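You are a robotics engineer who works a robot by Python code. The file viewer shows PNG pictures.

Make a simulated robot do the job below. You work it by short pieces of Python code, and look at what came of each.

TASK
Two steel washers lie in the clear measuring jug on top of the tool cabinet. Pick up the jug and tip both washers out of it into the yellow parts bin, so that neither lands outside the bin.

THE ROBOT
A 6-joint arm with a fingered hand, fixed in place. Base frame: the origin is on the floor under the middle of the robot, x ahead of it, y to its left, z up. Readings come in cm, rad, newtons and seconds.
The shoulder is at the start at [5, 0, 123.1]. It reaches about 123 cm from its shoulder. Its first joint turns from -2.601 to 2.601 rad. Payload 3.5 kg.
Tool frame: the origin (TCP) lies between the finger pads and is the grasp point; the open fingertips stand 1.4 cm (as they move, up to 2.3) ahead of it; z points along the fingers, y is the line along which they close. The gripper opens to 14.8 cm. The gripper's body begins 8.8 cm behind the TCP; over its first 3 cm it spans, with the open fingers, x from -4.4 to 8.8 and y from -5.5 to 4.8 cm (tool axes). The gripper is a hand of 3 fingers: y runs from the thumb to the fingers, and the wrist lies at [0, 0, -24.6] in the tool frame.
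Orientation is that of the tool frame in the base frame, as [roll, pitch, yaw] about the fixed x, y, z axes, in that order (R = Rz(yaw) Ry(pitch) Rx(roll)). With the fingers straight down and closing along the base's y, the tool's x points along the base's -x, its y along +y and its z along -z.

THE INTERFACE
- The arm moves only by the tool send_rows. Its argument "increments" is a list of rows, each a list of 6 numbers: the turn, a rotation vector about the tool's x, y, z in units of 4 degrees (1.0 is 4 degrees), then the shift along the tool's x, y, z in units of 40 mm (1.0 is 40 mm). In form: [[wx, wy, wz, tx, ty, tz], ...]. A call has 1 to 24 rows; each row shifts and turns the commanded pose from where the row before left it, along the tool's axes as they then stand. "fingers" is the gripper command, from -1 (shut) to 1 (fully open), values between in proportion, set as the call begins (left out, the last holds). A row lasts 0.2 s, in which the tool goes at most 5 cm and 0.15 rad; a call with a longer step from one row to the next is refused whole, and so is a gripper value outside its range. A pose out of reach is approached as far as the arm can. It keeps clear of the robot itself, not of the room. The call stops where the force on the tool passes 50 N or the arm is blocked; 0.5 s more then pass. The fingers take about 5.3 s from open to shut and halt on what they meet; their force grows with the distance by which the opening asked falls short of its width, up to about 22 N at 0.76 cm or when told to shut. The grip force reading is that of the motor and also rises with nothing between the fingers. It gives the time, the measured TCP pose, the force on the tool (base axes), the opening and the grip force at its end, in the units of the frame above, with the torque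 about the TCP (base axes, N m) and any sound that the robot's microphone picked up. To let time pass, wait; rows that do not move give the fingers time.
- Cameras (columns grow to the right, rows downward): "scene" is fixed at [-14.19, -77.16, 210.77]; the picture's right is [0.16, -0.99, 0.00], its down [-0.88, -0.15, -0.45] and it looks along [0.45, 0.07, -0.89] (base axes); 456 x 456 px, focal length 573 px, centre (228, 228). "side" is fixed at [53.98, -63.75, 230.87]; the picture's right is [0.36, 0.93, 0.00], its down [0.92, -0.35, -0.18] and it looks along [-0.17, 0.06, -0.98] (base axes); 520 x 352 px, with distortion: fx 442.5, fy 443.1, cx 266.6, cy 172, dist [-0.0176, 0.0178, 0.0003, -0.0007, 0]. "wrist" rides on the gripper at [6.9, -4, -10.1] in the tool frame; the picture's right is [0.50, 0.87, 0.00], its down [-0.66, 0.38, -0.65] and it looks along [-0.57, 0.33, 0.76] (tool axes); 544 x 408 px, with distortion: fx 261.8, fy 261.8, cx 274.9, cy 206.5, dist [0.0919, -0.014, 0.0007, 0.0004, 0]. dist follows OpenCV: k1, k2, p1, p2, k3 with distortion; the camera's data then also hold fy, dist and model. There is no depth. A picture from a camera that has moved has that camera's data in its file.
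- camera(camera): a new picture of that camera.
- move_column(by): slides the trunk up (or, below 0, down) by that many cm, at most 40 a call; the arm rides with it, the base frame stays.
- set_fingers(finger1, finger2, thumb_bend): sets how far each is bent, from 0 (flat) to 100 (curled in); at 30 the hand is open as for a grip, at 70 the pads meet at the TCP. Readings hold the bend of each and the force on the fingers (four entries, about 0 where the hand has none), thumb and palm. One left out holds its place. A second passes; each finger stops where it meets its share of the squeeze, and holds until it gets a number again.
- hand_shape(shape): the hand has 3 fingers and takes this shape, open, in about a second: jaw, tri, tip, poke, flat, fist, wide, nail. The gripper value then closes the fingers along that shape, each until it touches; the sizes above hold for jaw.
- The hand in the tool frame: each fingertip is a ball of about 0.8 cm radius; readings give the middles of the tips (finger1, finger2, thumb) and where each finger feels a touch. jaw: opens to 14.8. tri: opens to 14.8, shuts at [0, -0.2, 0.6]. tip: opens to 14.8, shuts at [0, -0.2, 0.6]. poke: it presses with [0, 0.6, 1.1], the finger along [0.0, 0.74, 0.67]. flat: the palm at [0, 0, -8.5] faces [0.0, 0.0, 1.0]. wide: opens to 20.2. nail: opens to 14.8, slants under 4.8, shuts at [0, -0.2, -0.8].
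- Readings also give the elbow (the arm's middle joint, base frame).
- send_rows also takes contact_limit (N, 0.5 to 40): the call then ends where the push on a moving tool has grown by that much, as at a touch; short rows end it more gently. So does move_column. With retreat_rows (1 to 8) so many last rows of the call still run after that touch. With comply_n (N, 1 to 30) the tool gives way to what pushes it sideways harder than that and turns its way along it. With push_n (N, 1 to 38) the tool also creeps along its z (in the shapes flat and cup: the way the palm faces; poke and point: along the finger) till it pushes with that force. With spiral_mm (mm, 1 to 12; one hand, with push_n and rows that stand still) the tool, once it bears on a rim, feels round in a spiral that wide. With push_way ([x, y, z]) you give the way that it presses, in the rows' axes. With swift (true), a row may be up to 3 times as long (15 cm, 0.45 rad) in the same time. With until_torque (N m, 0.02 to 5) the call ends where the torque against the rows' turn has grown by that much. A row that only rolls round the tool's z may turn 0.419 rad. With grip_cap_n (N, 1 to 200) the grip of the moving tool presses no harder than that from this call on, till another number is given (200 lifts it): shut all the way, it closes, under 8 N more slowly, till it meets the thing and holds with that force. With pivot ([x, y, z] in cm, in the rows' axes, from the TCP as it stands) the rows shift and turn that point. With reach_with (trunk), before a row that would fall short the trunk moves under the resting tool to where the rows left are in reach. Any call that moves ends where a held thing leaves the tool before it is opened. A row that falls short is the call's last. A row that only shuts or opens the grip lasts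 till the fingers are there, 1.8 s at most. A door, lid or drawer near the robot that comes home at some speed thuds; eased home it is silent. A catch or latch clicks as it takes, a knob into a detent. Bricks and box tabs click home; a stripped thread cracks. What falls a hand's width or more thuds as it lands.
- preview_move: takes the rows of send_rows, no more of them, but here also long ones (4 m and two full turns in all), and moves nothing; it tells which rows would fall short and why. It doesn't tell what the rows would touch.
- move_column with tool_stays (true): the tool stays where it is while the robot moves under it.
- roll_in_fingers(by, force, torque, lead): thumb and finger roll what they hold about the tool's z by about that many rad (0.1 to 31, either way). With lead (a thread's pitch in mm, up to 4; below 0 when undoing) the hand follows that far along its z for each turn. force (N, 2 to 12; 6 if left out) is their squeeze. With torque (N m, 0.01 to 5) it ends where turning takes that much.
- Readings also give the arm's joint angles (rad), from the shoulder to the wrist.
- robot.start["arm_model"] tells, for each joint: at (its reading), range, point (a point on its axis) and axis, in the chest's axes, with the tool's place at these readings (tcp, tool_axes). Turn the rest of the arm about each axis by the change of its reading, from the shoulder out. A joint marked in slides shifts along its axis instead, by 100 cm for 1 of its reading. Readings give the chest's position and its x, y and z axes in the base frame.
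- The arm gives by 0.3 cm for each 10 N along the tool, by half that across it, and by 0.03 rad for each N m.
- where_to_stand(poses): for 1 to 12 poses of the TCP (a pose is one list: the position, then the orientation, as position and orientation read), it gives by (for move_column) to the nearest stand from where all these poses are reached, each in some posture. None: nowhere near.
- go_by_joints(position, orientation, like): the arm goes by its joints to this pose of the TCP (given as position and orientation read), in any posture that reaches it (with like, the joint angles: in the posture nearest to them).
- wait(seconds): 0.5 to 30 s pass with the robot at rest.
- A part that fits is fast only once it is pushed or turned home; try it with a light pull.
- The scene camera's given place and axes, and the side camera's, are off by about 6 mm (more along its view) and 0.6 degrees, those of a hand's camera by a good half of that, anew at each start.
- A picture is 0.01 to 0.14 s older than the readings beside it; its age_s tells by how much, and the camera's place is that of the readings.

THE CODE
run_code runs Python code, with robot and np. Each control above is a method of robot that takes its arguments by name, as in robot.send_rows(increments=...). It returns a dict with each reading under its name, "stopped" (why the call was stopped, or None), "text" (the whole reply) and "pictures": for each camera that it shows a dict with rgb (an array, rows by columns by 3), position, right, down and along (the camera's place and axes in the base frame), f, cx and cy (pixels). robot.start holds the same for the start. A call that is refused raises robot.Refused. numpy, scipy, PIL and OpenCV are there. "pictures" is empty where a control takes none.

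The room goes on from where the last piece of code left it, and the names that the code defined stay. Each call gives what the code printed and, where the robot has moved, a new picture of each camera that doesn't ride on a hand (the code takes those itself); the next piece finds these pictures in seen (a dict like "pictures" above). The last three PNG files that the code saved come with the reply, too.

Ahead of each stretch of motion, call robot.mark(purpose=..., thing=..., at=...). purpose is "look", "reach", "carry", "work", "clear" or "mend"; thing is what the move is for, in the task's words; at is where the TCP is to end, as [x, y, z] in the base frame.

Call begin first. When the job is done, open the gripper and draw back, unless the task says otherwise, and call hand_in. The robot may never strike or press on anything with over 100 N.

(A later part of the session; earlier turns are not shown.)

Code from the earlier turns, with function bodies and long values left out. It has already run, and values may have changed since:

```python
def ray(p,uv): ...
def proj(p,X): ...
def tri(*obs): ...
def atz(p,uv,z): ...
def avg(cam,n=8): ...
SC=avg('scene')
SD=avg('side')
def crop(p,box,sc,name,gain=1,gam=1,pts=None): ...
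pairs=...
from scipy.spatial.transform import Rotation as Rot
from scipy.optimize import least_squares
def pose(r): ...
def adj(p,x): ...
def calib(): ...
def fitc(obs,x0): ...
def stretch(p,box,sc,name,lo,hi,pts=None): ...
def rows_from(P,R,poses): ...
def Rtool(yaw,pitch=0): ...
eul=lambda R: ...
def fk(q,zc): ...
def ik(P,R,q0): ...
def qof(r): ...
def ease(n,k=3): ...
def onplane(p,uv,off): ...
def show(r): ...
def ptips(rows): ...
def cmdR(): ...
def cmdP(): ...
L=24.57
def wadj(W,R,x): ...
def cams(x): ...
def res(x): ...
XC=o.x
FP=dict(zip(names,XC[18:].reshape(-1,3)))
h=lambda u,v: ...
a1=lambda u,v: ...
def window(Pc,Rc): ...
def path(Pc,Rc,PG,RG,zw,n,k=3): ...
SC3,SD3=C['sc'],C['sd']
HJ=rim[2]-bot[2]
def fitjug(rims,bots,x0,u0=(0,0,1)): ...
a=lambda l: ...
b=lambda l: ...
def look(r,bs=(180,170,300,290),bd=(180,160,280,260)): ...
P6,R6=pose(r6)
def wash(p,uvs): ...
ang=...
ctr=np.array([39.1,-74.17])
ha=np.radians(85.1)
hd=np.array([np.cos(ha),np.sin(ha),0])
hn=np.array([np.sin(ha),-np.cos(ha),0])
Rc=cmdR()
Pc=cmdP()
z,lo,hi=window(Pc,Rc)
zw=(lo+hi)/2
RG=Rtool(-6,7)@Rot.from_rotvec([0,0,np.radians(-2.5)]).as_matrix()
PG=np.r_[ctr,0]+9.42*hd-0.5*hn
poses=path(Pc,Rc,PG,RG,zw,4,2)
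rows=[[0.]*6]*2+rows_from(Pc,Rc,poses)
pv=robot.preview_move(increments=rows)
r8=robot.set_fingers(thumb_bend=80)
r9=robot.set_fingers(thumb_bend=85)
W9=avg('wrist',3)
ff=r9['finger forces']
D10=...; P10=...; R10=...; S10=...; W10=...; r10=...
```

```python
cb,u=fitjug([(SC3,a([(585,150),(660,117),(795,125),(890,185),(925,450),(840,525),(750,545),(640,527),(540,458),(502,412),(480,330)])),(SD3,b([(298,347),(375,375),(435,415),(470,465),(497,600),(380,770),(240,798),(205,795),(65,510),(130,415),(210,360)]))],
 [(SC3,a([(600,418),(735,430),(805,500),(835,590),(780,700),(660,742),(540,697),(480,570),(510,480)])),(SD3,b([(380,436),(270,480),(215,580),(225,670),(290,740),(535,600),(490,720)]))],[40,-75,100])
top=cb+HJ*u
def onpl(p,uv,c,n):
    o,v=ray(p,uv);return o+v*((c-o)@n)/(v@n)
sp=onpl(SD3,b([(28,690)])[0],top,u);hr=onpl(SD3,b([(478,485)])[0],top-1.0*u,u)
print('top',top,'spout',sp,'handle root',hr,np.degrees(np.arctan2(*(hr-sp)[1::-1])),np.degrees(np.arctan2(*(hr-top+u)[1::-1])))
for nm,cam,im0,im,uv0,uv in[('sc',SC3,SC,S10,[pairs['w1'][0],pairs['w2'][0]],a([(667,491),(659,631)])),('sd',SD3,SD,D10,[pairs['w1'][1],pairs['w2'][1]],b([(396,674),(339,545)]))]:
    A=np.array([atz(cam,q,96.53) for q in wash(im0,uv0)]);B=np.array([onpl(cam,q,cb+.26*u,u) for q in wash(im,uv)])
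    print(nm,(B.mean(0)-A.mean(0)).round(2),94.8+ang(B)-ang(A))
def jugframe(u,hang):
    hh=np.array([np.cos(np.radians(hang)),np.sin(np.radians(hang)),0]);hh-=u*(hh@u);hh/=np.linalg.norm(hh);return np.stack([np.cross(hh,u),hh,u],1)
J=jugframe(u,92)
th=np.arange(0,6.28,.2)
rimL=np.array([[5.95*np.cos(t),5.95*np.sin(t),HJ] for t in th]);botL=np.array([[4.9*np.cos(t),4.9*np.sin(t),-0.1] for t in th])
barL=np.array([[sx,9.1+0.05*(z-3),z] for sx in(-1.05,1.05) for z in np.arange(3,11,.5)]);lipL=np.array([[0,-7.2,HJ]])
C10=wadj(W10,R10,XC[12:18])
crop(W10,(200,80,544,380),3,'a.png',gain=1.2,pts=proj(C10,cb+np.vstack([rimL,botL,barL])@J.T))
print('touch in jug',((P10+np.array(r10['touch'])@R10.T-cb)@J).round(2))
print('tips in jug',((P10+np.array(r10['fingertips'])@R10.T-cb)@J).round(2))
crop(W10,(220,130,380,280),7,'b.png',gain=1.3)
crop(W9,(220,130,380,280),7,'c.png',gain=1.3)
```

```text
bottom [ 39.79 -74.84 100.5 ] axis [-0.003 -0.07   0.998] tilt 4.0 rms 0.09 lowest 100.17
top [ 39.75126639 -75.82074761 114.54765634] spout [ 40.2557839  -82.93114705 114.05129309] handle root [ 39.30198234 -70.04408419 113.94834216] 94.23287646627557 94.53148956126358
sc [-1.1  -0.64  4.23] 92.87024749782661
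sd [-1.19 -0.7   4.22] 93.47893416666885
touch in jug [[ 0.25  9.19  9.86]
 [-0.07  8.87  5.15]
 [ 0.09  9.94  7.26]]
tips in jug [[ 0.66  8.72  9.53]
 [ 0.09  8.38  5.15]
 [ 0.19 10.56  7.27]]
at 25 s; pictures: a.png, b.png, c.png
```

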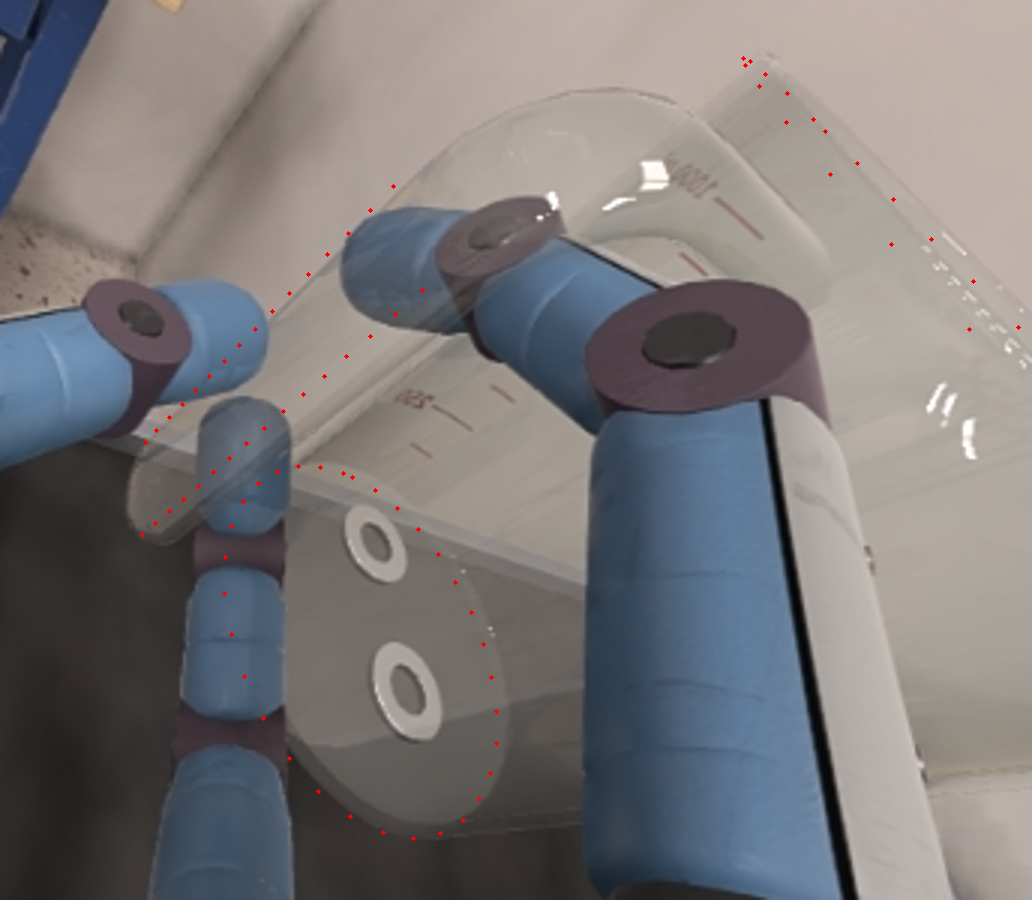

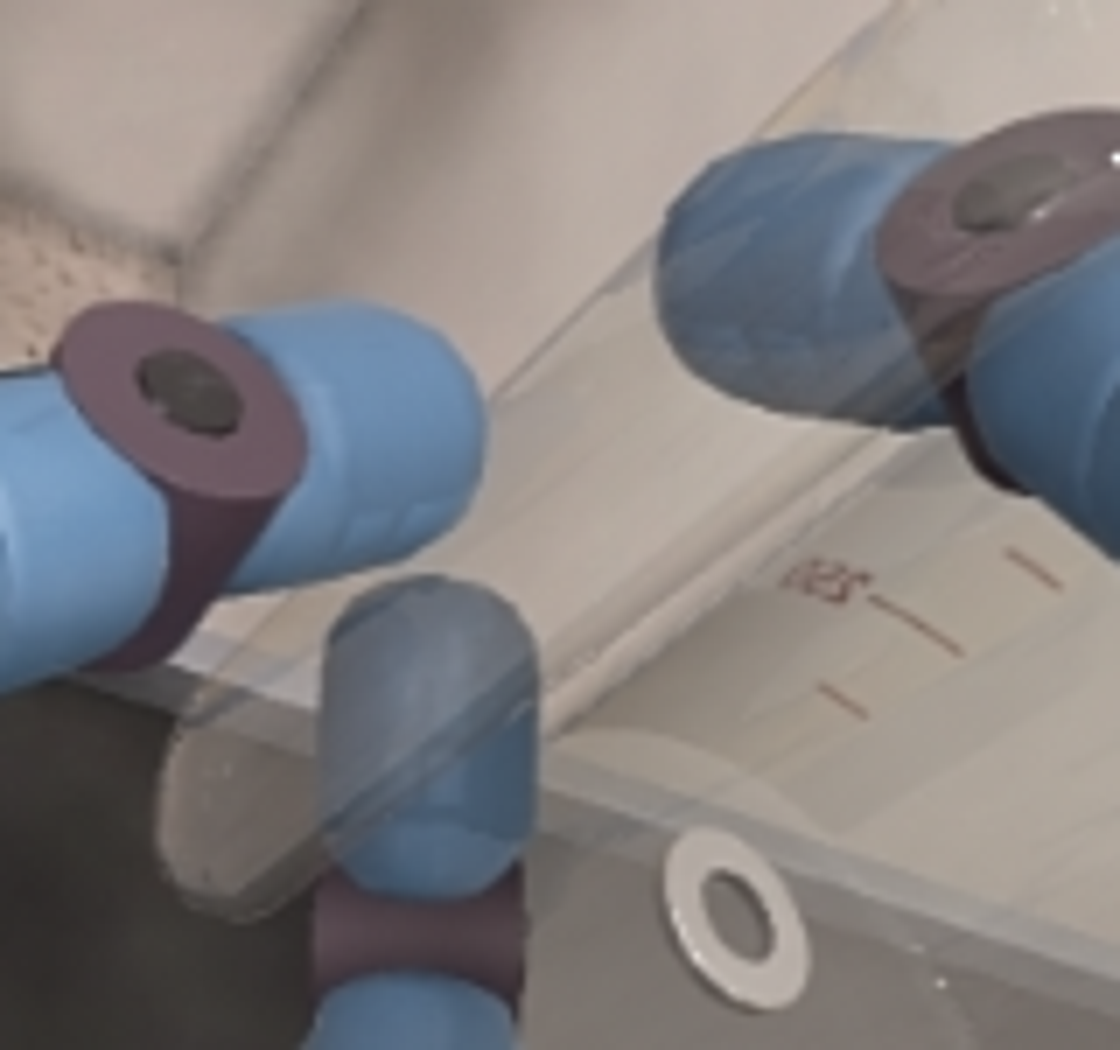

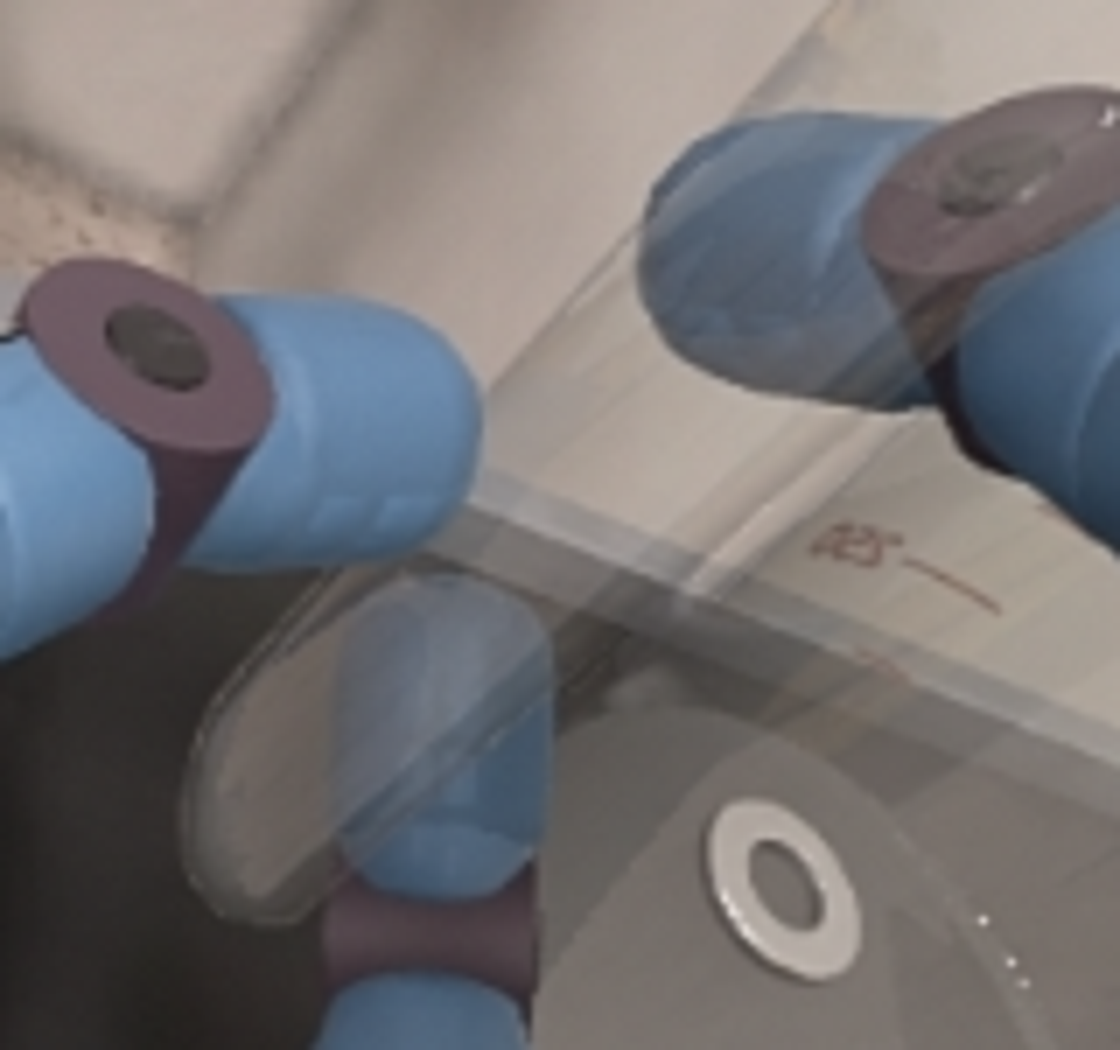

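```python
J=jugframe(u,93.5)
RTJ=R10.T@J;PTJ=R10.T@(cb-P10)     # jug in tool
Wj=(P10-L*R10[:,2]-cb)@J;print('wrist in jug',Wj)
B0=(FP['binA']+FP['binB'])/2;e1=(FP['binC']+FP['binD'])/2-B0;e1[2]=0;e1/=np.linalg.norm(e1);e2=np.array([-e1[1],e1[0],0]);B0[2]=0
psiB=np.degrees(np.arctan2(e2[1],e2[0]));print(B0,e1,e2,psiB)
surf=np.array([[(4.95+z/HJ)*np.cos(t),(4.95+z/HJ)*np.sin(t),z] for t in np.arange(0,6.28,.15) for z in np.linspace(-.1,HJ,20)]+[[0,-7.2,HJ],[0,-6.5,HJ-1]])
def clear(X):
    s_=(X-B0)@e1;t_=np.abs((X-B0)@e2);dz=np.maximum(X[:,2]-108.35,0)
    def box(s0,s1,t0,t1):return np.sqrt(np.maximum(0,np.maximum(s0-s_,s_-s1))**2+np.maximum(0,np.maximum(t0-t_,t_-t1))**2+dz**2).min()
    return min(box(-1.3,.7,0,7.8),box(0,23.5,7,7.8),box(22,23.5,0,7.8))
from scipy.optimize import brentq
def RJ(th,psi,phi):return Rot.from_euler('xyz',[th,phi,psi],degrees=True).as_matrix()
def tool_from(Rj,c):
    R=Rj@RTJ.T;return c-R@PTJ,R
def pourpose(th,s_,zl,zw):
    f=lambda phi:(RJ(th,psiB,phi)@(Wj-lipL[0]))[2]+zl-zw
    phi=brentq(f,-25,25);Rj=RJ(th,psiB,phi);c=B0+s_*e1+[0,0,zl]-Rj@lipL[0];return Rj,c,phi
ZW=126.0
q=qof(r10)
for th_ in(4,30,50,60,70,80,90,100,110,120,130,140):
    Rj=RJ(th_,psiB,0);print(th_,'lip z',(ZW+(Rj@(lipL[0]-Wj))[2]).round(1),'lowest',(ZW+((surf-Wj)@Rj.T)[:,2].min()).round(1),'lip fwd',((Rj@(lipL[0]-Wj))@e1).round(1))
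zl=lambda t:np.interp(t,[70,80,90,100,110,120,130,145],[111.8,110.0,108.6,107.5,106.8,106.5,106.5,107])
sl=lambda t:np.interp(t,[70,90,110,130,145],[6.5,7.5,8.2,8.8,9])
for th_ in(70,80,90,100,110,120,130,140):
    Rj,c,phi=pourpose(th_,sl(th_),zl(th_),ZW);P,R=tool_from(Rj,c);q=ik(P,R,q)
    print(th_,round(phi,1),round(clear(c+surf@Rj.T),2),P.round(1),q.round(2))
```

```text
wrist in jug [-23.66674334  14.7754888   10.19064976]
[ 14.91116256 -79.71976346   0.        ] [ 0.12759184 -0.99182676  0.        ] [0.99182676 0.12759184 0.        ] 7.330456180062088
4 lip z 128.3 lowest 114.4 lip fwd 22.2
30 lip z 118.4 lowest 107.2 lip fwd 21.0
50 lip z 111.7 lowest 104.3 lip fwd 17.1
60 lip z 108.9 lowest 103.8 lip fwd 14.4
70 lip z 106.7 lowest 104.0 lip fwd 11.2
80 lip z 105.0 lowest 104.8 lip fwd 7.6
90 lip z 104.0 lowest 104.0 lip fwd 3.9
100 lip z 103.7 lowest 103.7 lip fwd 0.0
110 lip z 104.0 lowest 104.0 lip fwd -3.9
120 lip z 105.0 lowest 105.0 lip fwd -7.6
130 lip z 106.7 lowest 106.7 lip fwd -11.1
140 lip z 108.9 lowest 108.9 lip fwd -14.3
70 -11.5 2.35 [ 11.6 -74.1 125.9] [ 1.79  0.36  1.57 -1.97  1.12  1.26]
80 -11.1 1.92 [ 11.8 -77.3 126.1] [ 1.78  0.4   1.57 -1.99  1.29  1.26]
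90 -10.3 1.87 [ 12.2 -80.7 126.2] [ 1.76  0.44  1.58 -2.01  1.46  1.26]
100 -8.7 2.11 [ 13.  -84.2 126. ] [ 1.74  0.48  1.57 -2.02  1.64  1.26]
110 -6.4 2.27 [ 14.2 -87.7 125.8] [ 1.72  0.52  1.56 -2.02  1.81  1.26]
120 -3.5 2.24 [ 15.6 -91.2 125.3] [ 1.7   0.56  1.54 -2.02  1.98  1.26]
130 0.4 2.3 [ 17.3 -94.5 124.5] [ 1.68  0.59  1.5  -2.01  2.15  1.26]
140 5.2 1.68 [ 19.1 -97.5 123.4] [ 1.66  0.62  1.46 -1.99  2.32  1.26]
at 25 s; pictures: none, as the robot has not moved
```

```python
PSI=-6.0;ZW=129.0
def pourpose(th,s_,zl,zw):
    f=lambda phi:(RJ(th,PSI,phi)@(Wj-lipL[0]))[2]+zl-zw
    phi=brentq(f,-25,25);Rj=RJ(th,PSI,phi);c=B0+s_*e1+0.7*e2+[0,0,zl]-Rj@lipL[0];return Rj,c,phi
zl=lambda t:np.interp(t,[60,70,80,90,100,110,120,130,145],[113.6,111.7,110.0,108.7,107.6,106.9,106.6,106.6,107])
sl=lambda t:np.interp(t,[60,70,90,110,130,145],[5.8,6.5,7.5,8.2,8.8,9])
q=qof(r10)
for th_ in(60,70,80,90,100,110,120,130,140):
    Rj,c,phi=pourpose(th_,sl(th_),zl(th_),ZW);P,R=tool_from(Rj,c);q=ik(P,R,q)
    print(th_,round(phi,1),round(clear(c+surf@Rj.T),2),P.round(1),q.round(2))
def carry(Pc,Rc,zw,n=24):
    Rj0=Rc@RTJ;e0=Rot.from_matrix(Rj0).as_euler('xyz',degrees=True);W0=Pc-L*Rc[:,2]
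    Rj1,c1,phi=pourpose(70,sl(70),zl(70),zw);W1_=c1+Rj1@Wj;e1_=np.array([70,PSI,phi]);out=[]
    for t in ease(n,5):
        e=e0+(e1_-e0)*np.array([t**2,t,t]);R=RJ(*e)@RTJ.T;Wp=W0+(W1_-W0)*np.array([t,t**2,t]);Wp[2]=zw;out.append((Wp+L*R[:,2],R))
    return out
def jugpts(P,R,pts):return P+R@PTJ+pts@(R@RTJ).T
q=qof(r10)
for P,R in carry(P10+[0,0,17.5],R10,ZW):
    q=ik(P,R,q);X=jugpts(P,R,surf);print(P.round(1),round(clear(X),1),X[:,2].min().round(1),np.degrees(np.arccos((R@RTJ)[2,2])).round(),q.round(2))
```

```text
60 -4.0 2.75 [ 17.4 -70.6 125.6] [ 1.74  0.26  1.43 -1.66  0.94  1.29]
70 -4.7 2.28 [ 16.9 -73.5 126. ] [ 1.74  0.29  1.45 -1.69  1.11  1.29]
80 -4.6 2.01 [ 16.6 -76.7 126.3] [ 1.74  0.33  1.46 -1.72  1.28  1.29]
90 -3.9 2.07 [ 16.4 -80.2 126.5] [ 1.73  0.38  1.47 -1.75  1.46  1.29]
100 -2.2 2.3 [ 16.6 -83.7 126.3] [ 1.72  0.42  1.46 -1.76  1.63  1.29]
110 0.3 2.72 [ 17.1 -87.4 125.9] [ 1.71  0.46  1.44 -1.77  1.81  1.29]
120 3.5 2.18 [ 17.9 -91.1 125.4] [ 1.69  0.5   1.42 -1.78  1.98  1.29]
130 7.9 1.7 [ 18.9 -94.8 124.4] [ 1.67  0.54  1.38 -1.77  2.16  1.29]
140 13.4 1.25 [ 20.  -98.1 123. ] [ 1.66  0.57  1.32 -1.76  2.35  1.29]
[ 38.8 -66.5 124.3] 13.3 115.9 5.0 [ 1.41  0.19  1.37 -1.24  0.02  1.29]
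[ 38.3 -66.5 124.4] 12.9 115.9 5.0 [ 1.42  0.19  1.37 -1.25  0.02  1.29]
[ 37.6 -66.6 124.5] 12.4 116.0 5.0 [ 1.43  0.19  1.38 -1.26  0.02  1.29]
[ 36.7 -66.7 124.6] 11.8 116.0 5.0 [ 1.44  0.19  1.38 -1.27  0.02  1.29]
[ 35.6 -66.9 124.7] 10.9 115.9 6.0 [ 1.46  0.19  1.39 -1.28  0.03  1.29]
[ 34.5 -67.2 124.8] 10.1 115.7 7.0 [ 1.48  0.19  1.39 -1.3   0.05  1.29]
[ 33.4 -67.4 124.9] 9.2 115.4 8.0 [ 1.5   0.19  1.4  -1.32  0.07  1.29]
[ 32.2 -67.7 124.9] 8.4 115.0 10.0 [ 1.52  0.19  1.4  -1.33  0.1   1.29]
[ 31.1 -68.  125. ] 7.5 114.6 12.0 [ 1.53  0.2   1.4  -1.35  0.14  1.29]
[ 30.  -68.3 125. ] 6.6 114.0 15.0 [ 1.55  0.2   1.4  -1.37  0.18  1.29]
[ 28.9 -68.7 125. ] 5.7 113.4 17.0 [ 1.57  0.2   1.4  -1.39  0.22  1.29]
[ 27.8 -69.  125. ] 4.8 112.7 20.0 [ 1.59  0.21  1.41 -1.41  0.28  1.29]
[ 26.7 -69.4 125. ] 3.9 112.0 24.0 [ 1.61  0.21  1.41 -1.44  0.33  1.29]
[ 25.6 -69.8 125. ] 3.1 111.3 28.0 [ 1.62  0.22  1.41 -1.46  0.4   1.29]
[ 24.5 -70.2 125. ] 2.3 110.6 32.0 [ 1.64  0.23  1.41 -1.49  0.47  1.29]
[ 23.4 -70.7 125.1] 1.6 110.0 36.0 [ 1.65  0.23  1.41 -1.51  0.54  1.29]
[ 22.3 -71.1 125.1] 1.1 109.4 41.0 [ 1.67  0.24  1.41 -1.54  0.62  1.29]
[ 21.2 -71.5 125.2] 0.8 108.9 46.0 [ 1.69  0.25  1.42 -1.57  0.71  1.29]
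[ 20.1 -72.  125.3] 1.3 108.6 52.0 [ 1.7   0.26  1.42 -1.6   0.8   1.29]
[ 19.1 -72.5 125.5] 1.6 108.5 58.0 [ 1.71  0.27  1.43 -1.63  0.9   1.29]
[ 18.2 -72.9 125.7] 1.9 108.6 62.0 [ 1.73  0.28  1.44 -1.65  0.98  1.29]
[ 17.6 -73.2 125.9] 2.1 108.7 66.0 [ 1.73  0.29  1.44 -1.67  1.04  1.29]
[ 17.1 -73.4 126. ] 2.2 108.9 69.0 [ 1.74  0.29  1.45 -1.68  1.09  1.29]
[ 16.9 -73.5 126. ] 2.3 109.0 70.0 [ 1.74  0.29  1.45 -1.69  1.11  1.29]
at 25 s; pictures: none, as the robot has not moved
```

```python
r11=robot.move_column(by=18.5);show(r11)
P11,R11=pose(r11)
Rc=cmdR();Pc=cmdP();z,lo,hi=window(Pc,Rc);print(Pc,P11,z,lo,hi);ZW=(lo+hi)/2
def carry(Pc,Rc,zw,n=24):
    Rj0=Rc@RTJ;e0=Rot.from_matrix(Rj0).as_euler('xyz',degrees=True);W0=Pc-L*Rc[:,2]
    Rj1,c1,phi=pourpose(70,sl(70),zl(70)+0.4,zw);W1_=c1+Rj1@Wj;e1_=np.array([70,PSI,phi]);out=[]
    for t in ease(n,5):
        e=e0+(e1_-e0)*np.array([t**2,t,t]);e[1]-=2.5*np.sin(np.pi*t**2);R=RJ(*e)@RTJ.T;Wp=W0+(W1_-W0)*np.array([t,t**2.5,t]);Wp[2]=zw;out.append((Wp+L*R[:,2],R))
    return out
poses=carry(Pc,Rc,ZW);rows=rows_from(Pc,Rc,poses)
print([round(float(clear(jugpts(P,R,surf))),1) for P,R in poses])
print(robot.preview_move(increments=rows)['text'])
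def look2(r,bs,bd):
    P,R=pose(r);W,S,D=avg('wrist',4),avg('scene',4),avg('side',4);X=jugpts(P,R,np.vstack([rimL,botL,lipL]))
    crop(W,(0,0,544,408),2,'a.png',pts=proj(wadj(W,R,XC[12:18]),X[32:64]));crop(S,bs,1000//(bs[2]-bs[0]),'b.png',gam=0.8,pts=proj(SC3,X));crop(D,bd,1000//(bd[2]-bd[0]),'c.png',gam=0.8,pts=proj(SD3,X))
    return W,S,D
W11,S11,D11=look2(r11,(170,120,330,280),(160,150,280,270))
```

```text
{'stopped': None, 'clock': 27.3, 'position': [39.43, -64.7, 126.79], 'orientation': [2.831, -1.439, 0.213], 'contact_force': [0.0, 0.6, -1.8], 'torque': [0.17, -0.03, 0.01], 'finger_gap': 1.43, 'gripper_force': 13.3, 'bend': [59.0, 59.0, 75.0], 'finger forces': [8.3, 5.1, 0.0, 0.1, 13.9, 0.0], 'fingertips': [[2.19, 2.01, 0.56], [-2.24, 1.94, 0.58], [0.07, 0.01, 0.1]], 'touch': [[2.49, 1.61, -0.01], [-2.16, 1.44, 0.41], [0.01, 0.54, 0.13]], 'joint angles': [1.408, 0.0, 0.091, 0.099, 1.442, -1.309, -0.007], 'trunk travel left (down, up)': [-81.5, 15.5], 'chest position': [-0.03, -0.12, 129.96]}
[ 39.45833333 -64.79166667 126.975     ] [ 39.43 -64.7  126.79] 130.02062401186524 129.57062401186525 130.32062401186525
[13.9, 13.6, 13.1, 12.5, 11.7, 10.8, 10.0, 9.1, 8.2, 7.3, 6.4, 5.5, 4.6, 3.7, 2.9, 2.2, 1.6, 1.2, 1.5, 1.9, 2.3, 2.5, 2.6, 2.7]
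every row is in reach
fingertips at the last pose, as now bent (base frame): [[17.6, -76.4, 125.5], [17.5, -72.4, 123.7], [17.2, -73.6, 126.4]]
at 27 s; pictures: scene, side, a.png, b.png, c.png
```

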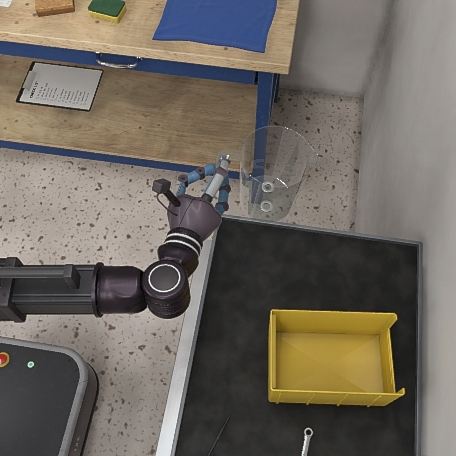

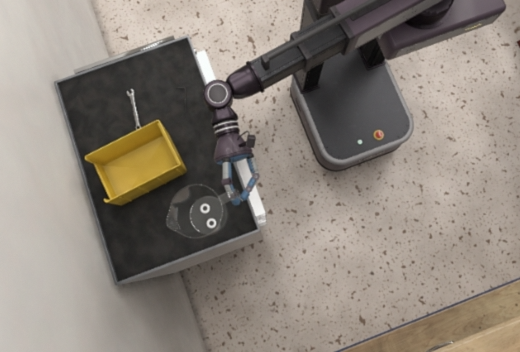

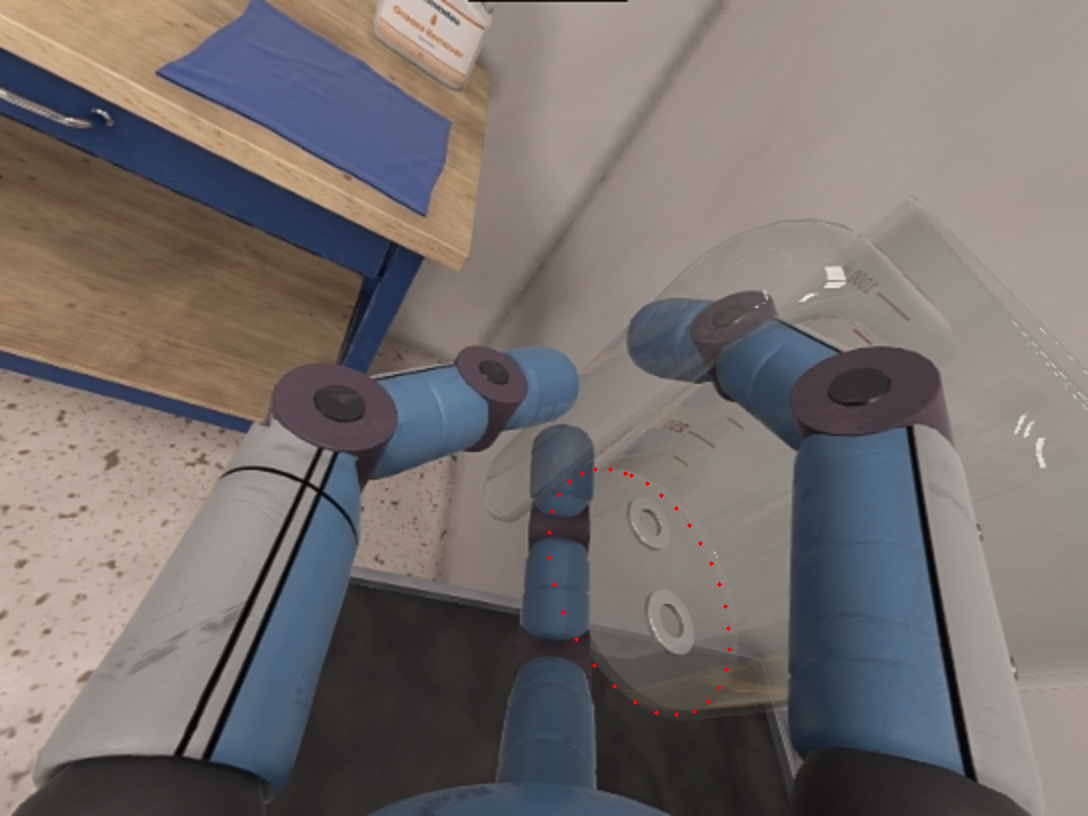

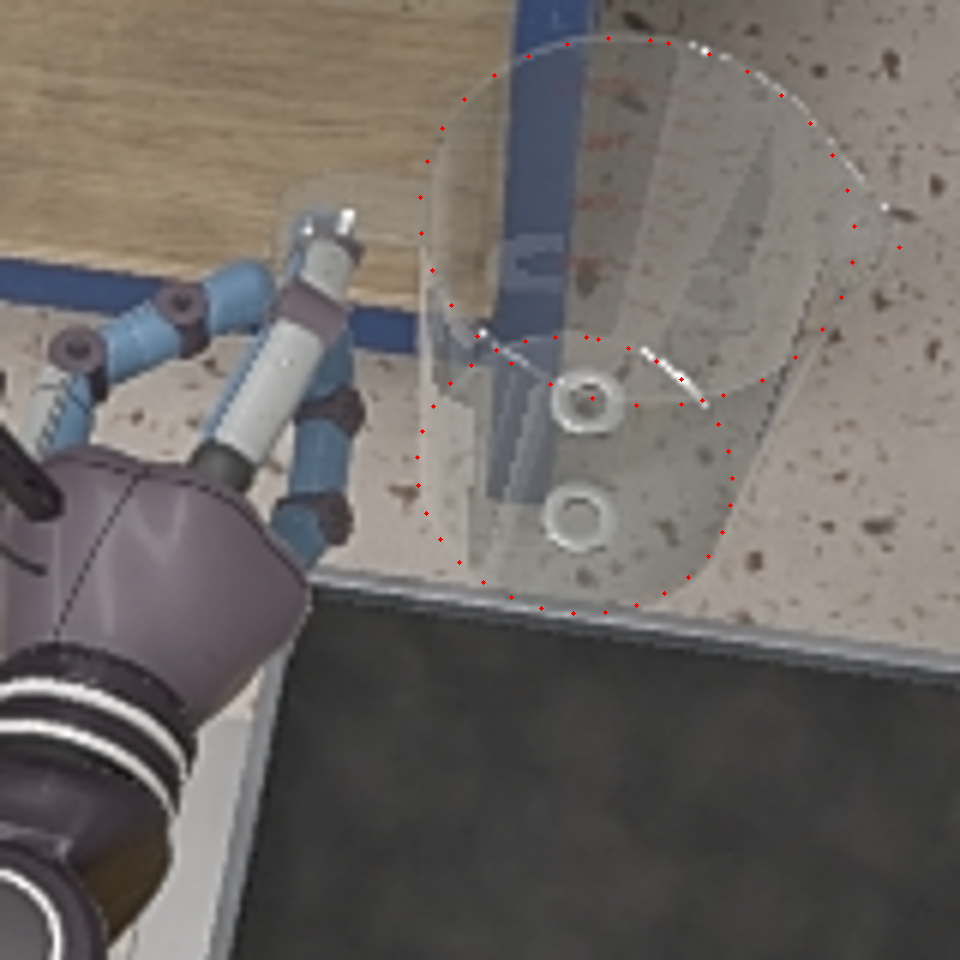

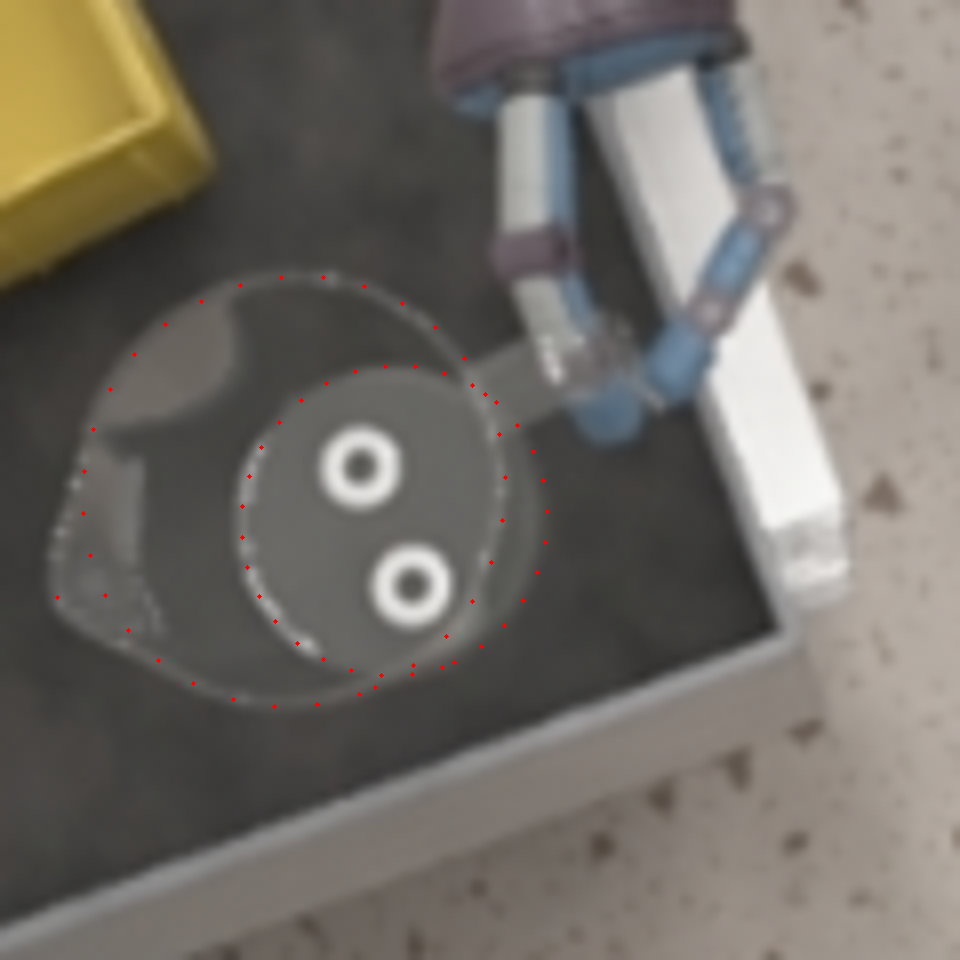

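```python
def carry(Pc,Rc,zw,n=24):
    Rj0=Rc@RTJ;e0=Rot.from_matrix(Rj0).as_euler('xyz',degrees=True);W0=Pc-L*Rc[:,2]
    Rj1,c1,phi=pourpose(70,sl(70),zl(70)+0.4,zw);W1_=c1+Rj1@Wj;e1_=np.array([70,PSI,phi]);out=[]
    for t in ease(n,5):
        e=e0+(e1_-e0)*np.array([t**2,t,t]);e[1]-=5*np.sin(np.pi*t**2);R=RJ(*e)@RTJ.T;Wp=W0+(W1_-W0)*np.array([t,t**2.5,t]);Wp[2]=zw;out.append((Wp+L*R[:,2],R))
    return out
poses=carry(Pc,Rc,ZW);rows=rows_from(Pc,Rc,poses)
cl=[round(float(clear(jugpts(P,R,surf))),1) for P,R in poses];print(cl)
pv=robot.preview_move(increments=rows);print(pv['text'])
if min(cl)>=1.9 and 'would fall short' not in pv:
    robot.mark(purpose='carry',thing='clear measuring jug',at=[float(v) for v in poses[-1][0].round(1)])
    r12=robot.send_rows(increments=rows);show(r12);P12,R12=pose(r12)
    W12,S12,D12=look2(r12,(210,250,410,450),(75,80,240,220))
```

```text
[13.9, 13.6, 13.1, 12.5, 11.6, 10.8, 9.9, 9.0, 8.1, 7.2, 6.3, 5.3, 4.5, 3.7, 2.9, 2.3, 1.6, 1.1, 1.1, 1.7, 2.1, 2.4, 2.6, 2.7]
every row is in reach
fingertips at the last pose, as now bent (base frame): [[17.6, -76.4, 125.5], [17.5, -72.4, 123.7], [17.2, -73.6, 126.4]]
at 27 s; pictures: scene, side
```

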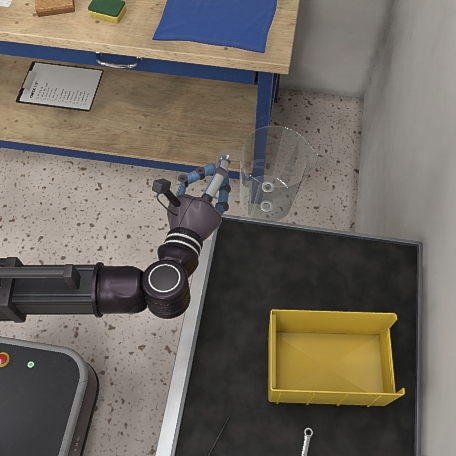

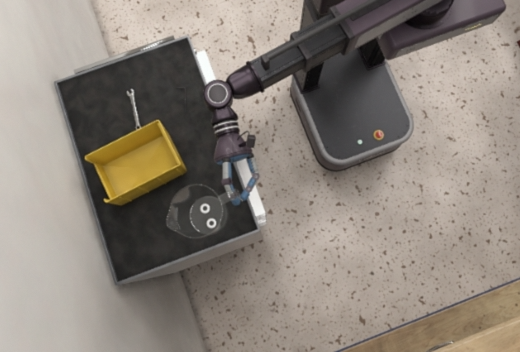

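```python
def jeul(R):
    e=Rot.from_matrix(R@RTJ).as_euler('xyz',degrees=True);return np.array([e[0],e[2],e[1]])
def carry(Pc,Rc,zw,n=24):
    e0=jeul(Rc);W0=Pc-L*Rc[:,2]
    Rj1,c1,phi=pourpose(70,sl(70),zl(70)+0.4,zw);W1_=c1+Rj1@Wj;e1_=np.array([70,PSI,phi]);out=[]
    for t in ease(n,5):
        e=e0+(e1_-e0)*np.array([t**2,t,t]);e[2]-=2.5*np.sin(np.pi*t**2);R=RJ(*e)@RTJ.T;Wp=W0+(W1_-W0)*np.array([t,t**2.5,t]);Wp[2]=zw;out.append((Wp+L*R[:,2],R))
    return out
poses=carry(Pc,Rc,ZW);rows=rows_from(Pc,Rc,poses);print(np.round(rows,2)[[0,1,2,10,18,22,23]])
cl=[round(float(clear(jugpts(P,R,surf))),1) for P,R in poses];print(cl)
pv=robot.preview_move(increments=rows);print(pv['text'])
if min(cl)>=1.9 and 'would fall short' not in pv and np.abs(rows[0]).max()<0.15:
    robot.mark(purpose='carry',thing='clear measuring jug',at=[float(v) for v in poses[-1][0].round(1)])
    r12=robot.send_rows(increments=rows);show(r12);P12,R12=pose(r12)
    W12,S12,D12=look2(r12,(210,250,410,450),(75,80,240,220))
```

```text
[[-0.02  0.01  0.01 -0.02  0.01 -0.05]
 [-0.05  0.01  0.02 -0.01  0.03 -0.11]
 [-0.06  0.02  0.06 -0.01  0.05 -0.16]
 [ 0.    0.01  0.72 -0.    0.13 -0.26]
 [ 0.07 -0.17  1.35  0.08  0.19 -0.25]
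 [ 0.01 -0.09  0.64  0.07  0.07 -0.1 ]
 [ 0.01 -0.05  0.33  0.04  0.03 -0.05]]
[16.2, 15.8, 15.3, 14.6, 13.7, 12.8, 11.9, 11.0, 10.1, 9.2, 8.3, 7.3, 6.4, 5.5, 4.7, 3.9, 3.2, 2.8, 2.9, 2.9, 2.9, 2.8, 2.7, 2.7]
every row is in reach
fingertips at the last pose, as now bent (base frame): [[17.6, -76.4, 125.5], [17.5, -72.4, 123.7], [17.2, -73.6, 126.3]]
{'stopped': None, 'clock': 32.6, 'position': [17.14, -73.6, 126.43], 'orientation': [-1.73, -0.44, -1.549], 'contact_force': [-0.3, 0.2, -1.0], 'torque': [0.05, 0.0, -0.01], 'finger_gap': 1.43, 'gripper_force': 12.3, 'bend': [59.0, 59.0, 77.0], 'finger forces': [6.1, 5.8, 0.0, 0.0, 11.2, 0.0], 'fingertips': [[2.14, 1.89, 0.63], [-2.16, 2.06, 0.58], [0.07, 0.01, 0.1]], 'touch': [[2.62, 1.57, -0.12], [-2.27, 1.44, 0.33], [0.01, 0.6, 0.15]], 'joint angles': [1.737, 0.0, 0.143, 0.15, 1.426, -1.689, 1.108], "joints allow a turn about the tool's z of": [1.745, -4.014], 'trunk travel left (down, up)': [-81.5, 15.5], 'chest position': [-0.04, -0.12, 129.98]}
at 33 s; pictures: scene, side, a.png, b.png, c.png
```

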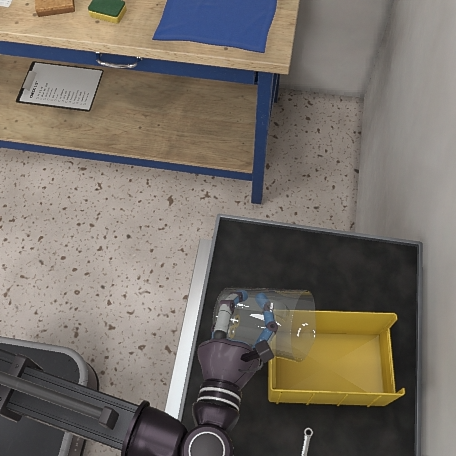

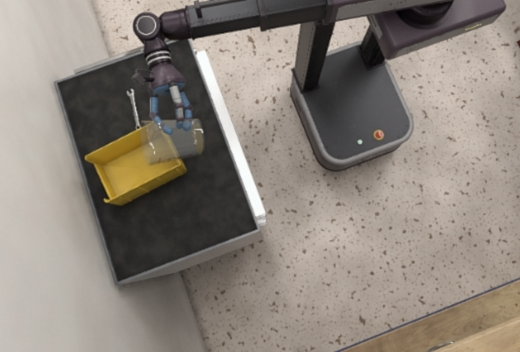

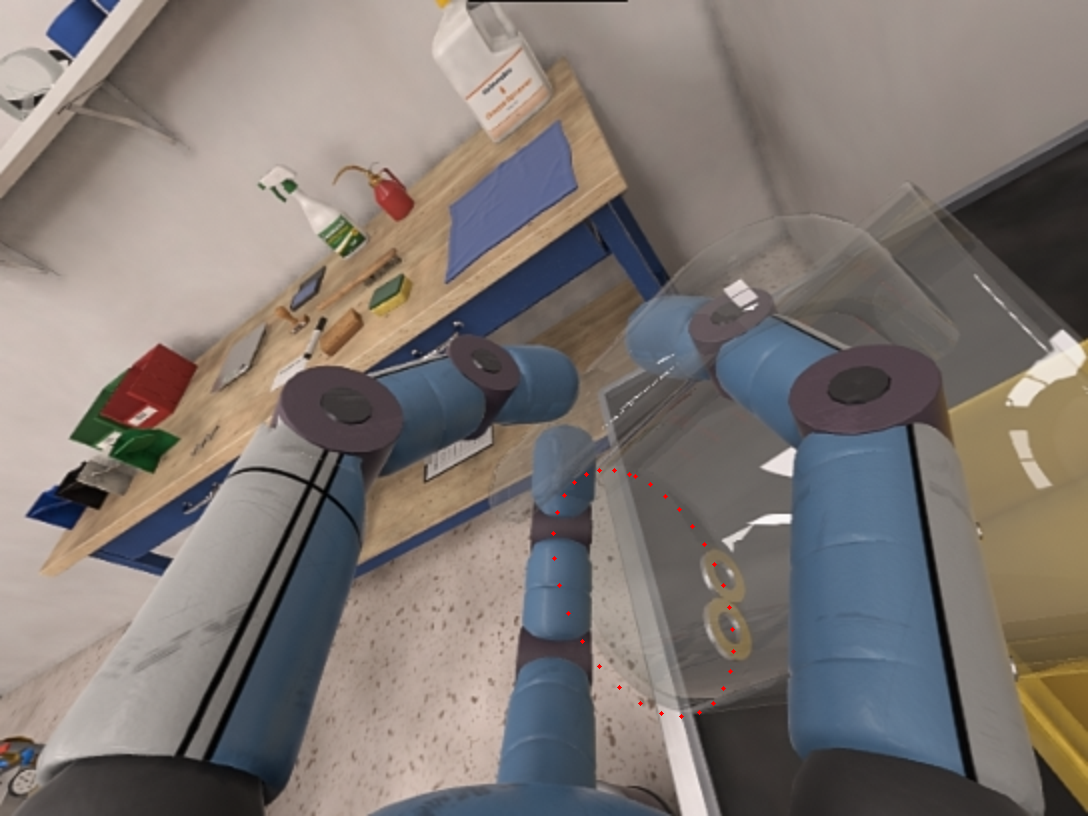

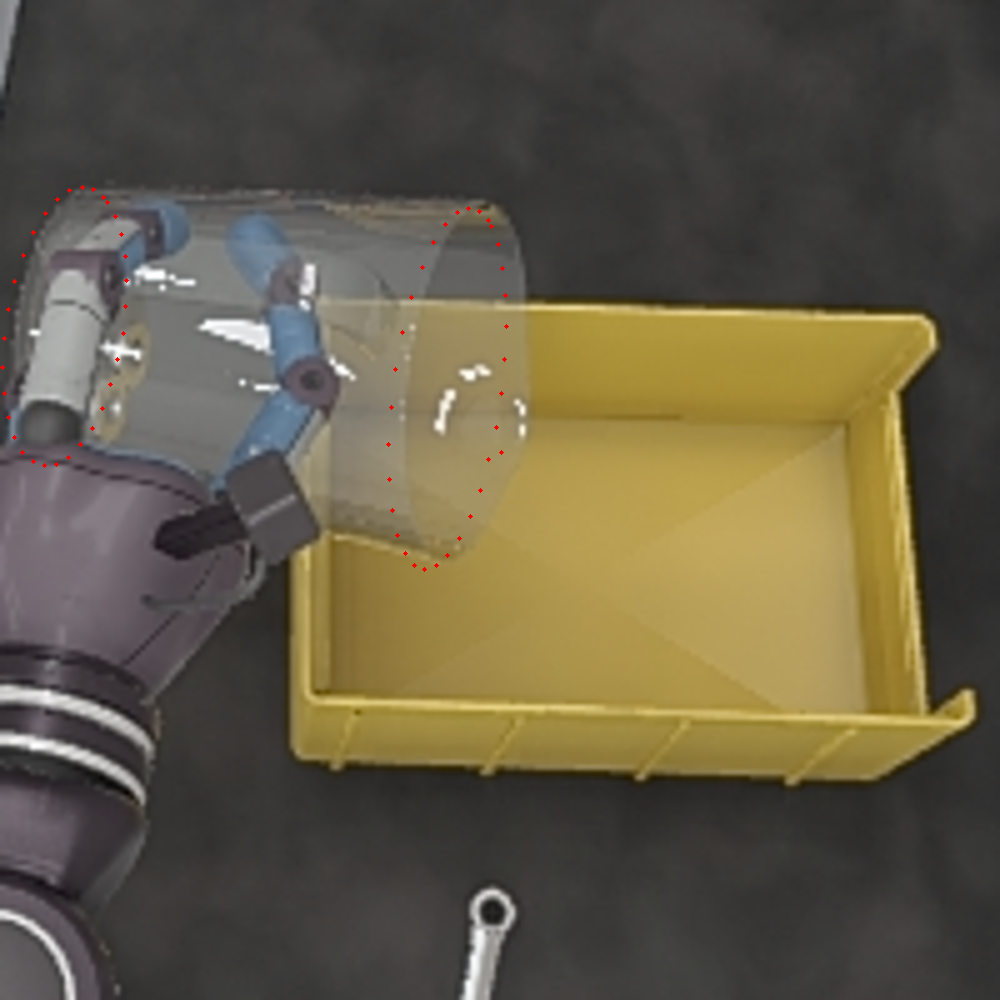

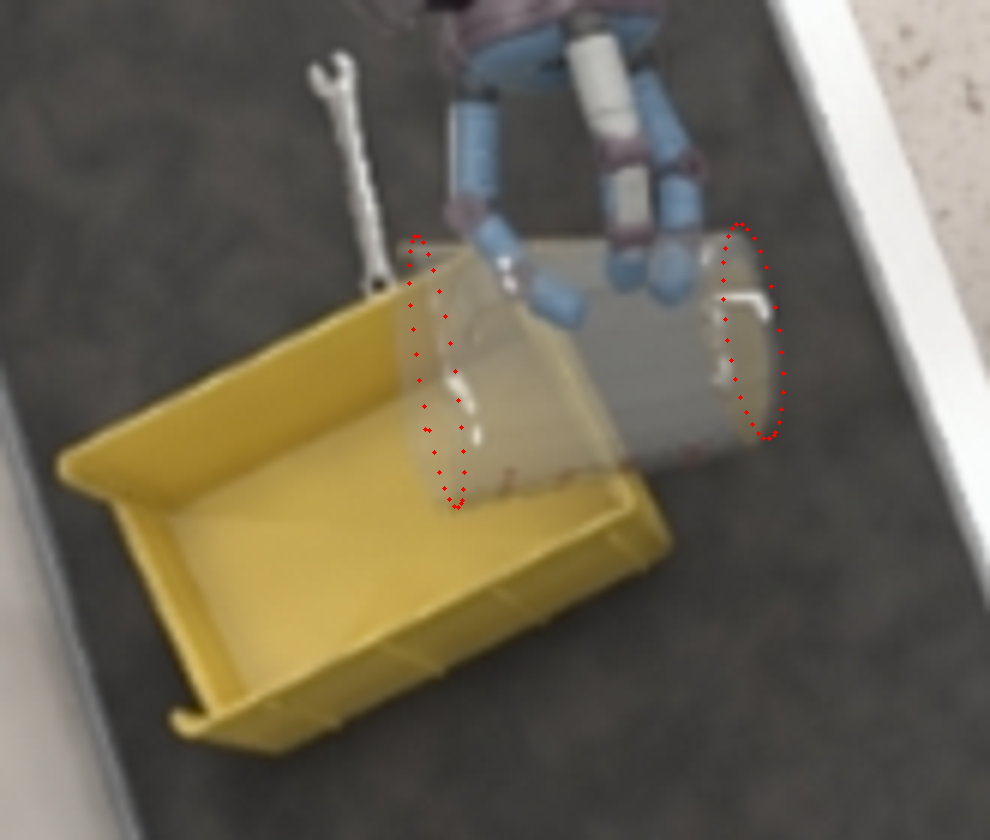

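```python
a=lambda l:[(210+u/5,250+v/5) for u,v in l];b=lambda l:[(75+u/6,80+v/6) for u,v in l]
RTJ0,PTJ0,Wj0=RTJ.copy(),PTJ.copy(),Wj.copy()
C12=wadj(W12,R12,XC[12:18])
tt=np.linspace(0,2*np.pi,400)
rimD=np.stack([5.92*np.cos(tt),5.92*np.sin(tt),HJ+0*tt],1);botD=np.stack([4.9*np.cos(tt),4.9*np.sin(tt),0*tt],1)
obs=[(SC3,rimD,a([(478,205),(440,240),(412,320),(405,420),(410,500),(442,560),(515,250),(522,300)])),(SC3,botD,a([(88,192),(45,230),(18,310)])),(SD3,rimD,b([(403,246),(445,511),(398,300)])),(SD3,botD,b([(730,229),(762,444),(770,350)])),(SC3,lipL,a([(529,432)]))]
piv=np.array([0,1,0.3])
def var(x):
    M=Rot.from_rotvec(x[:3]).as_matrix();return M@RTJ0,piv+M@(PTJ0-piv)+x[3:]
def res(x):
    Rj,pj=var(x);r=list(x[3:]/0.3)+list(x[:3]/0.1)
    for cam,pts,uvs in obs:
        U=proj(cam,P12+R12@pj+pts@(R12@Rj).T)
        for uv in uvs:r.append(np.linalg.norm(U-uv,axis=1).min())
    return r
o=least_squares(res,[0,0,-0.04,0,0,0],diff_step=None,x_scale=[.01]*3+[.1]*3);print(np.degrees(o.x[:3]),o.x[3:],np.round(o.fun,1))
RTJ,PTJ=var(o.x);Wj=(np.array([0,0,-L])-PTJ)@RTJ
lip=jugpts(P12,R12,lipL)[0];print('euler',jeul(R12),'lip',lip,(lip-B0)@e1,(lip-B0)@e2)
Rc=cmdR();Pc=cmdP();print(Pc-P12,(Pc-L*Rc[:,2])[2],ZW)
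def pose_at(th,psi,lip,zw):
    phi=brentq(lambda phi:(RJ(th,psi,phi)@(Wj-lipL[0]))[2]+lip[2]-zw,-25,25);Rj=RJ(th,psi,phi);return tool_from(Rj,lip-Rj@lipL[0])
from scipy.interpolate import PchipInterpolator as PI
e0=jeul(Rc);l0=jugpts(Pc,Rc,lipL)[0]
kn=[e0[0],90,100,110,125,145]
fs=PI(kn,[(l0-B0)@e1,7.7,7.9,8.1,8.4,8.8]);ft=PI(kn,[(l0-B0)@e2,1.0,0.8,0.7,0.6,0.5]);fz=PI(kn,[l0[2],108.9,107.8,107.2,107.2,108]);fp=PI(kn,[e0[1]]+[-5]*5)
def pourseq(ths):return [pose_at(t,float(fp(t)),B0+fs(t)*e1+ft(t)*e2+[0,0,float(fz(t))],ZW) for t in ths]
v=np.array([1.5,3,4,4,4,4,3.5,3,2.5,2.2]+[2]*12+[1.4,0.7]);ths=e0[0]+np.cumsum(v)/v.sum()*(122-e0[0]);print(ths.round())
poses=pourseq(ths);rows=rows_from(Pc,Rc,poses);print(np.round(rows,2)[[0,1,2,10,18,22,23]])
print([round(float(clear(jugpts(P,R,surf))),1) for P,R in poses]);print([jeul(R)[2].round(1).item() for P,R in poses]);print(ik(*poses[-1],qof(r12)))
print(robot.preview_move(increments=rows)['text'])
```

```text
[ 2.47544154 -0.3533215  -2.15085412] [ 0.16701937  0.08914063 -0.21287568] [ 0.6  0.3 -0.7  0.4 -0.1 -0.4  1.3  0.3  0.3  0.6  0.5  0.2  0.   0.1
  0.5  0.8  1.2  0.2  0.4  0.3  0.4  0.4  0.2  1.4]
euler [68.19645831 -4.05157744 -5.57124137] lip [ 16.95331574 -86.76307266 112.5066317 ] 7.246304624389944 1.1267933690120935
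[ 0.11   0.05  -0.005] 129.92985399106496 129.94562401186525
[ 70.  72.  76.  80.  84.  87.  91.  93.  96.  98. 100. 101. 103. 105.
 107. 109. 111. 113. 114. 116. 118. 120. 121. 122.]
[[ 0.04 -0.05  0.34  0.09  0.03 -0.01]
 [ 0.08 -0.1   0.68  0.18  0.07 -0.02]
 [ 0.1  -0.15  0.91  0.26  0.08 -0.03]
 [-0.02 -0.09  0.46  0.16 -0.01 -0.  ]
 [-0.04 -0.06  0.47  0.16 -0.05  0.  ]
 [-0.06 -0.02  0.34  0.11 -0.04  0.02]
 [-0.03 -0.01  0.17  0.06 -0.02  0.01]]
[2.5, 2.4, 2.3, 2.3, 2.3, 2.3, 2.3, 2.3, 2.3, 2.4, 2.5, 2.6, 2.7, 2.8, 2.9, 3.0, 3.0, 2.9, 2.9, 2.9, 2.8, 2.8, 2.7, 2.7]
[-5.6, -5.7, -5.7, -5.6, -5.4, -5.0, -4.7, -4.3, -3.9, -3.5, -3.2, -2.8, -2.4, -2.0, -1.5, -1.1, -0.8, -0.4, -0.0, 0.5, 1.0, 1.6, 2.1, 2.3]
[ 1.69101439  0.51184646  1.40435743 -1.81169955  2.04570345  1.29923869]
every row is in reach
fingertips at the last pose, as now bent (base frame): [[17.9, -92.4, 123.2], [17.7, -88.5, 125.2], [17.6, -91.4, 125.9]]
at 33 s; pictures: scene, side
```

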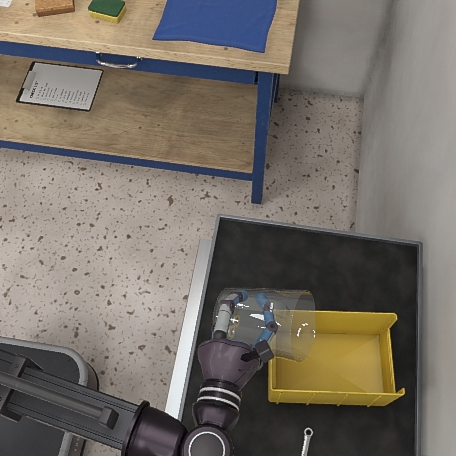

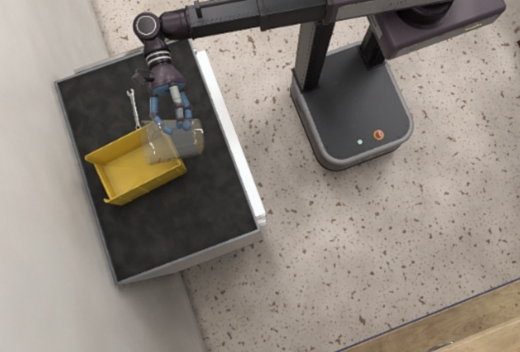

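```python
robot.mark(purpose='work',thing='tip both washers out of the jug into the yellow parts bin',at=[float(v) for v in poses[-1][0].round(1)])
r13=robot.send_rows(increments=rows);show(r13);P13,R13=pose(r13)
W13,S13,D13=look2(r13,(230,250,430,450),(60,80,225,220))
```

```text
{'stopped': None, 'clock': 37.7, 'position': [17.63, -91.44, 126.11], 'orientation': [-1.761, 0.51, -1.536], 'contact_force': [0.1, -0.1, -1.4], 'torque': [-0.08, -0.01, 0.02], 'finger_gap': 1.37, 'gripper_force': 11.7, 'bend': [59.0, 58.0, 80.0], 'finger forces': [4.3, 7.5, 0.0, 0.0, 11.4, 0.0], 'fingertips': [[2.25, 1.83, 0.59], [-2.08, 2.19, 0.58], [0.03, 0.19, 0.03]], 'touch': [[2.6, 1.46, -0.1], [-2.39, 1.86, 0.1], [0.0, 0.59, -0.07]], 'joint angles': [1.691, 0.0, 0.253, 0.26, 1.401, -1.817, 2.046], "joints allow a turn about the tool's z of": [0.873, -5.061], 'trunk travel left (down, up)': [-81.5, 15.5], 'chest position': [0.12, -0.02, 129.97], 'heard': 'thud'}
at 38 s; pictures: scene, side, a.png, b.png, c.png
```

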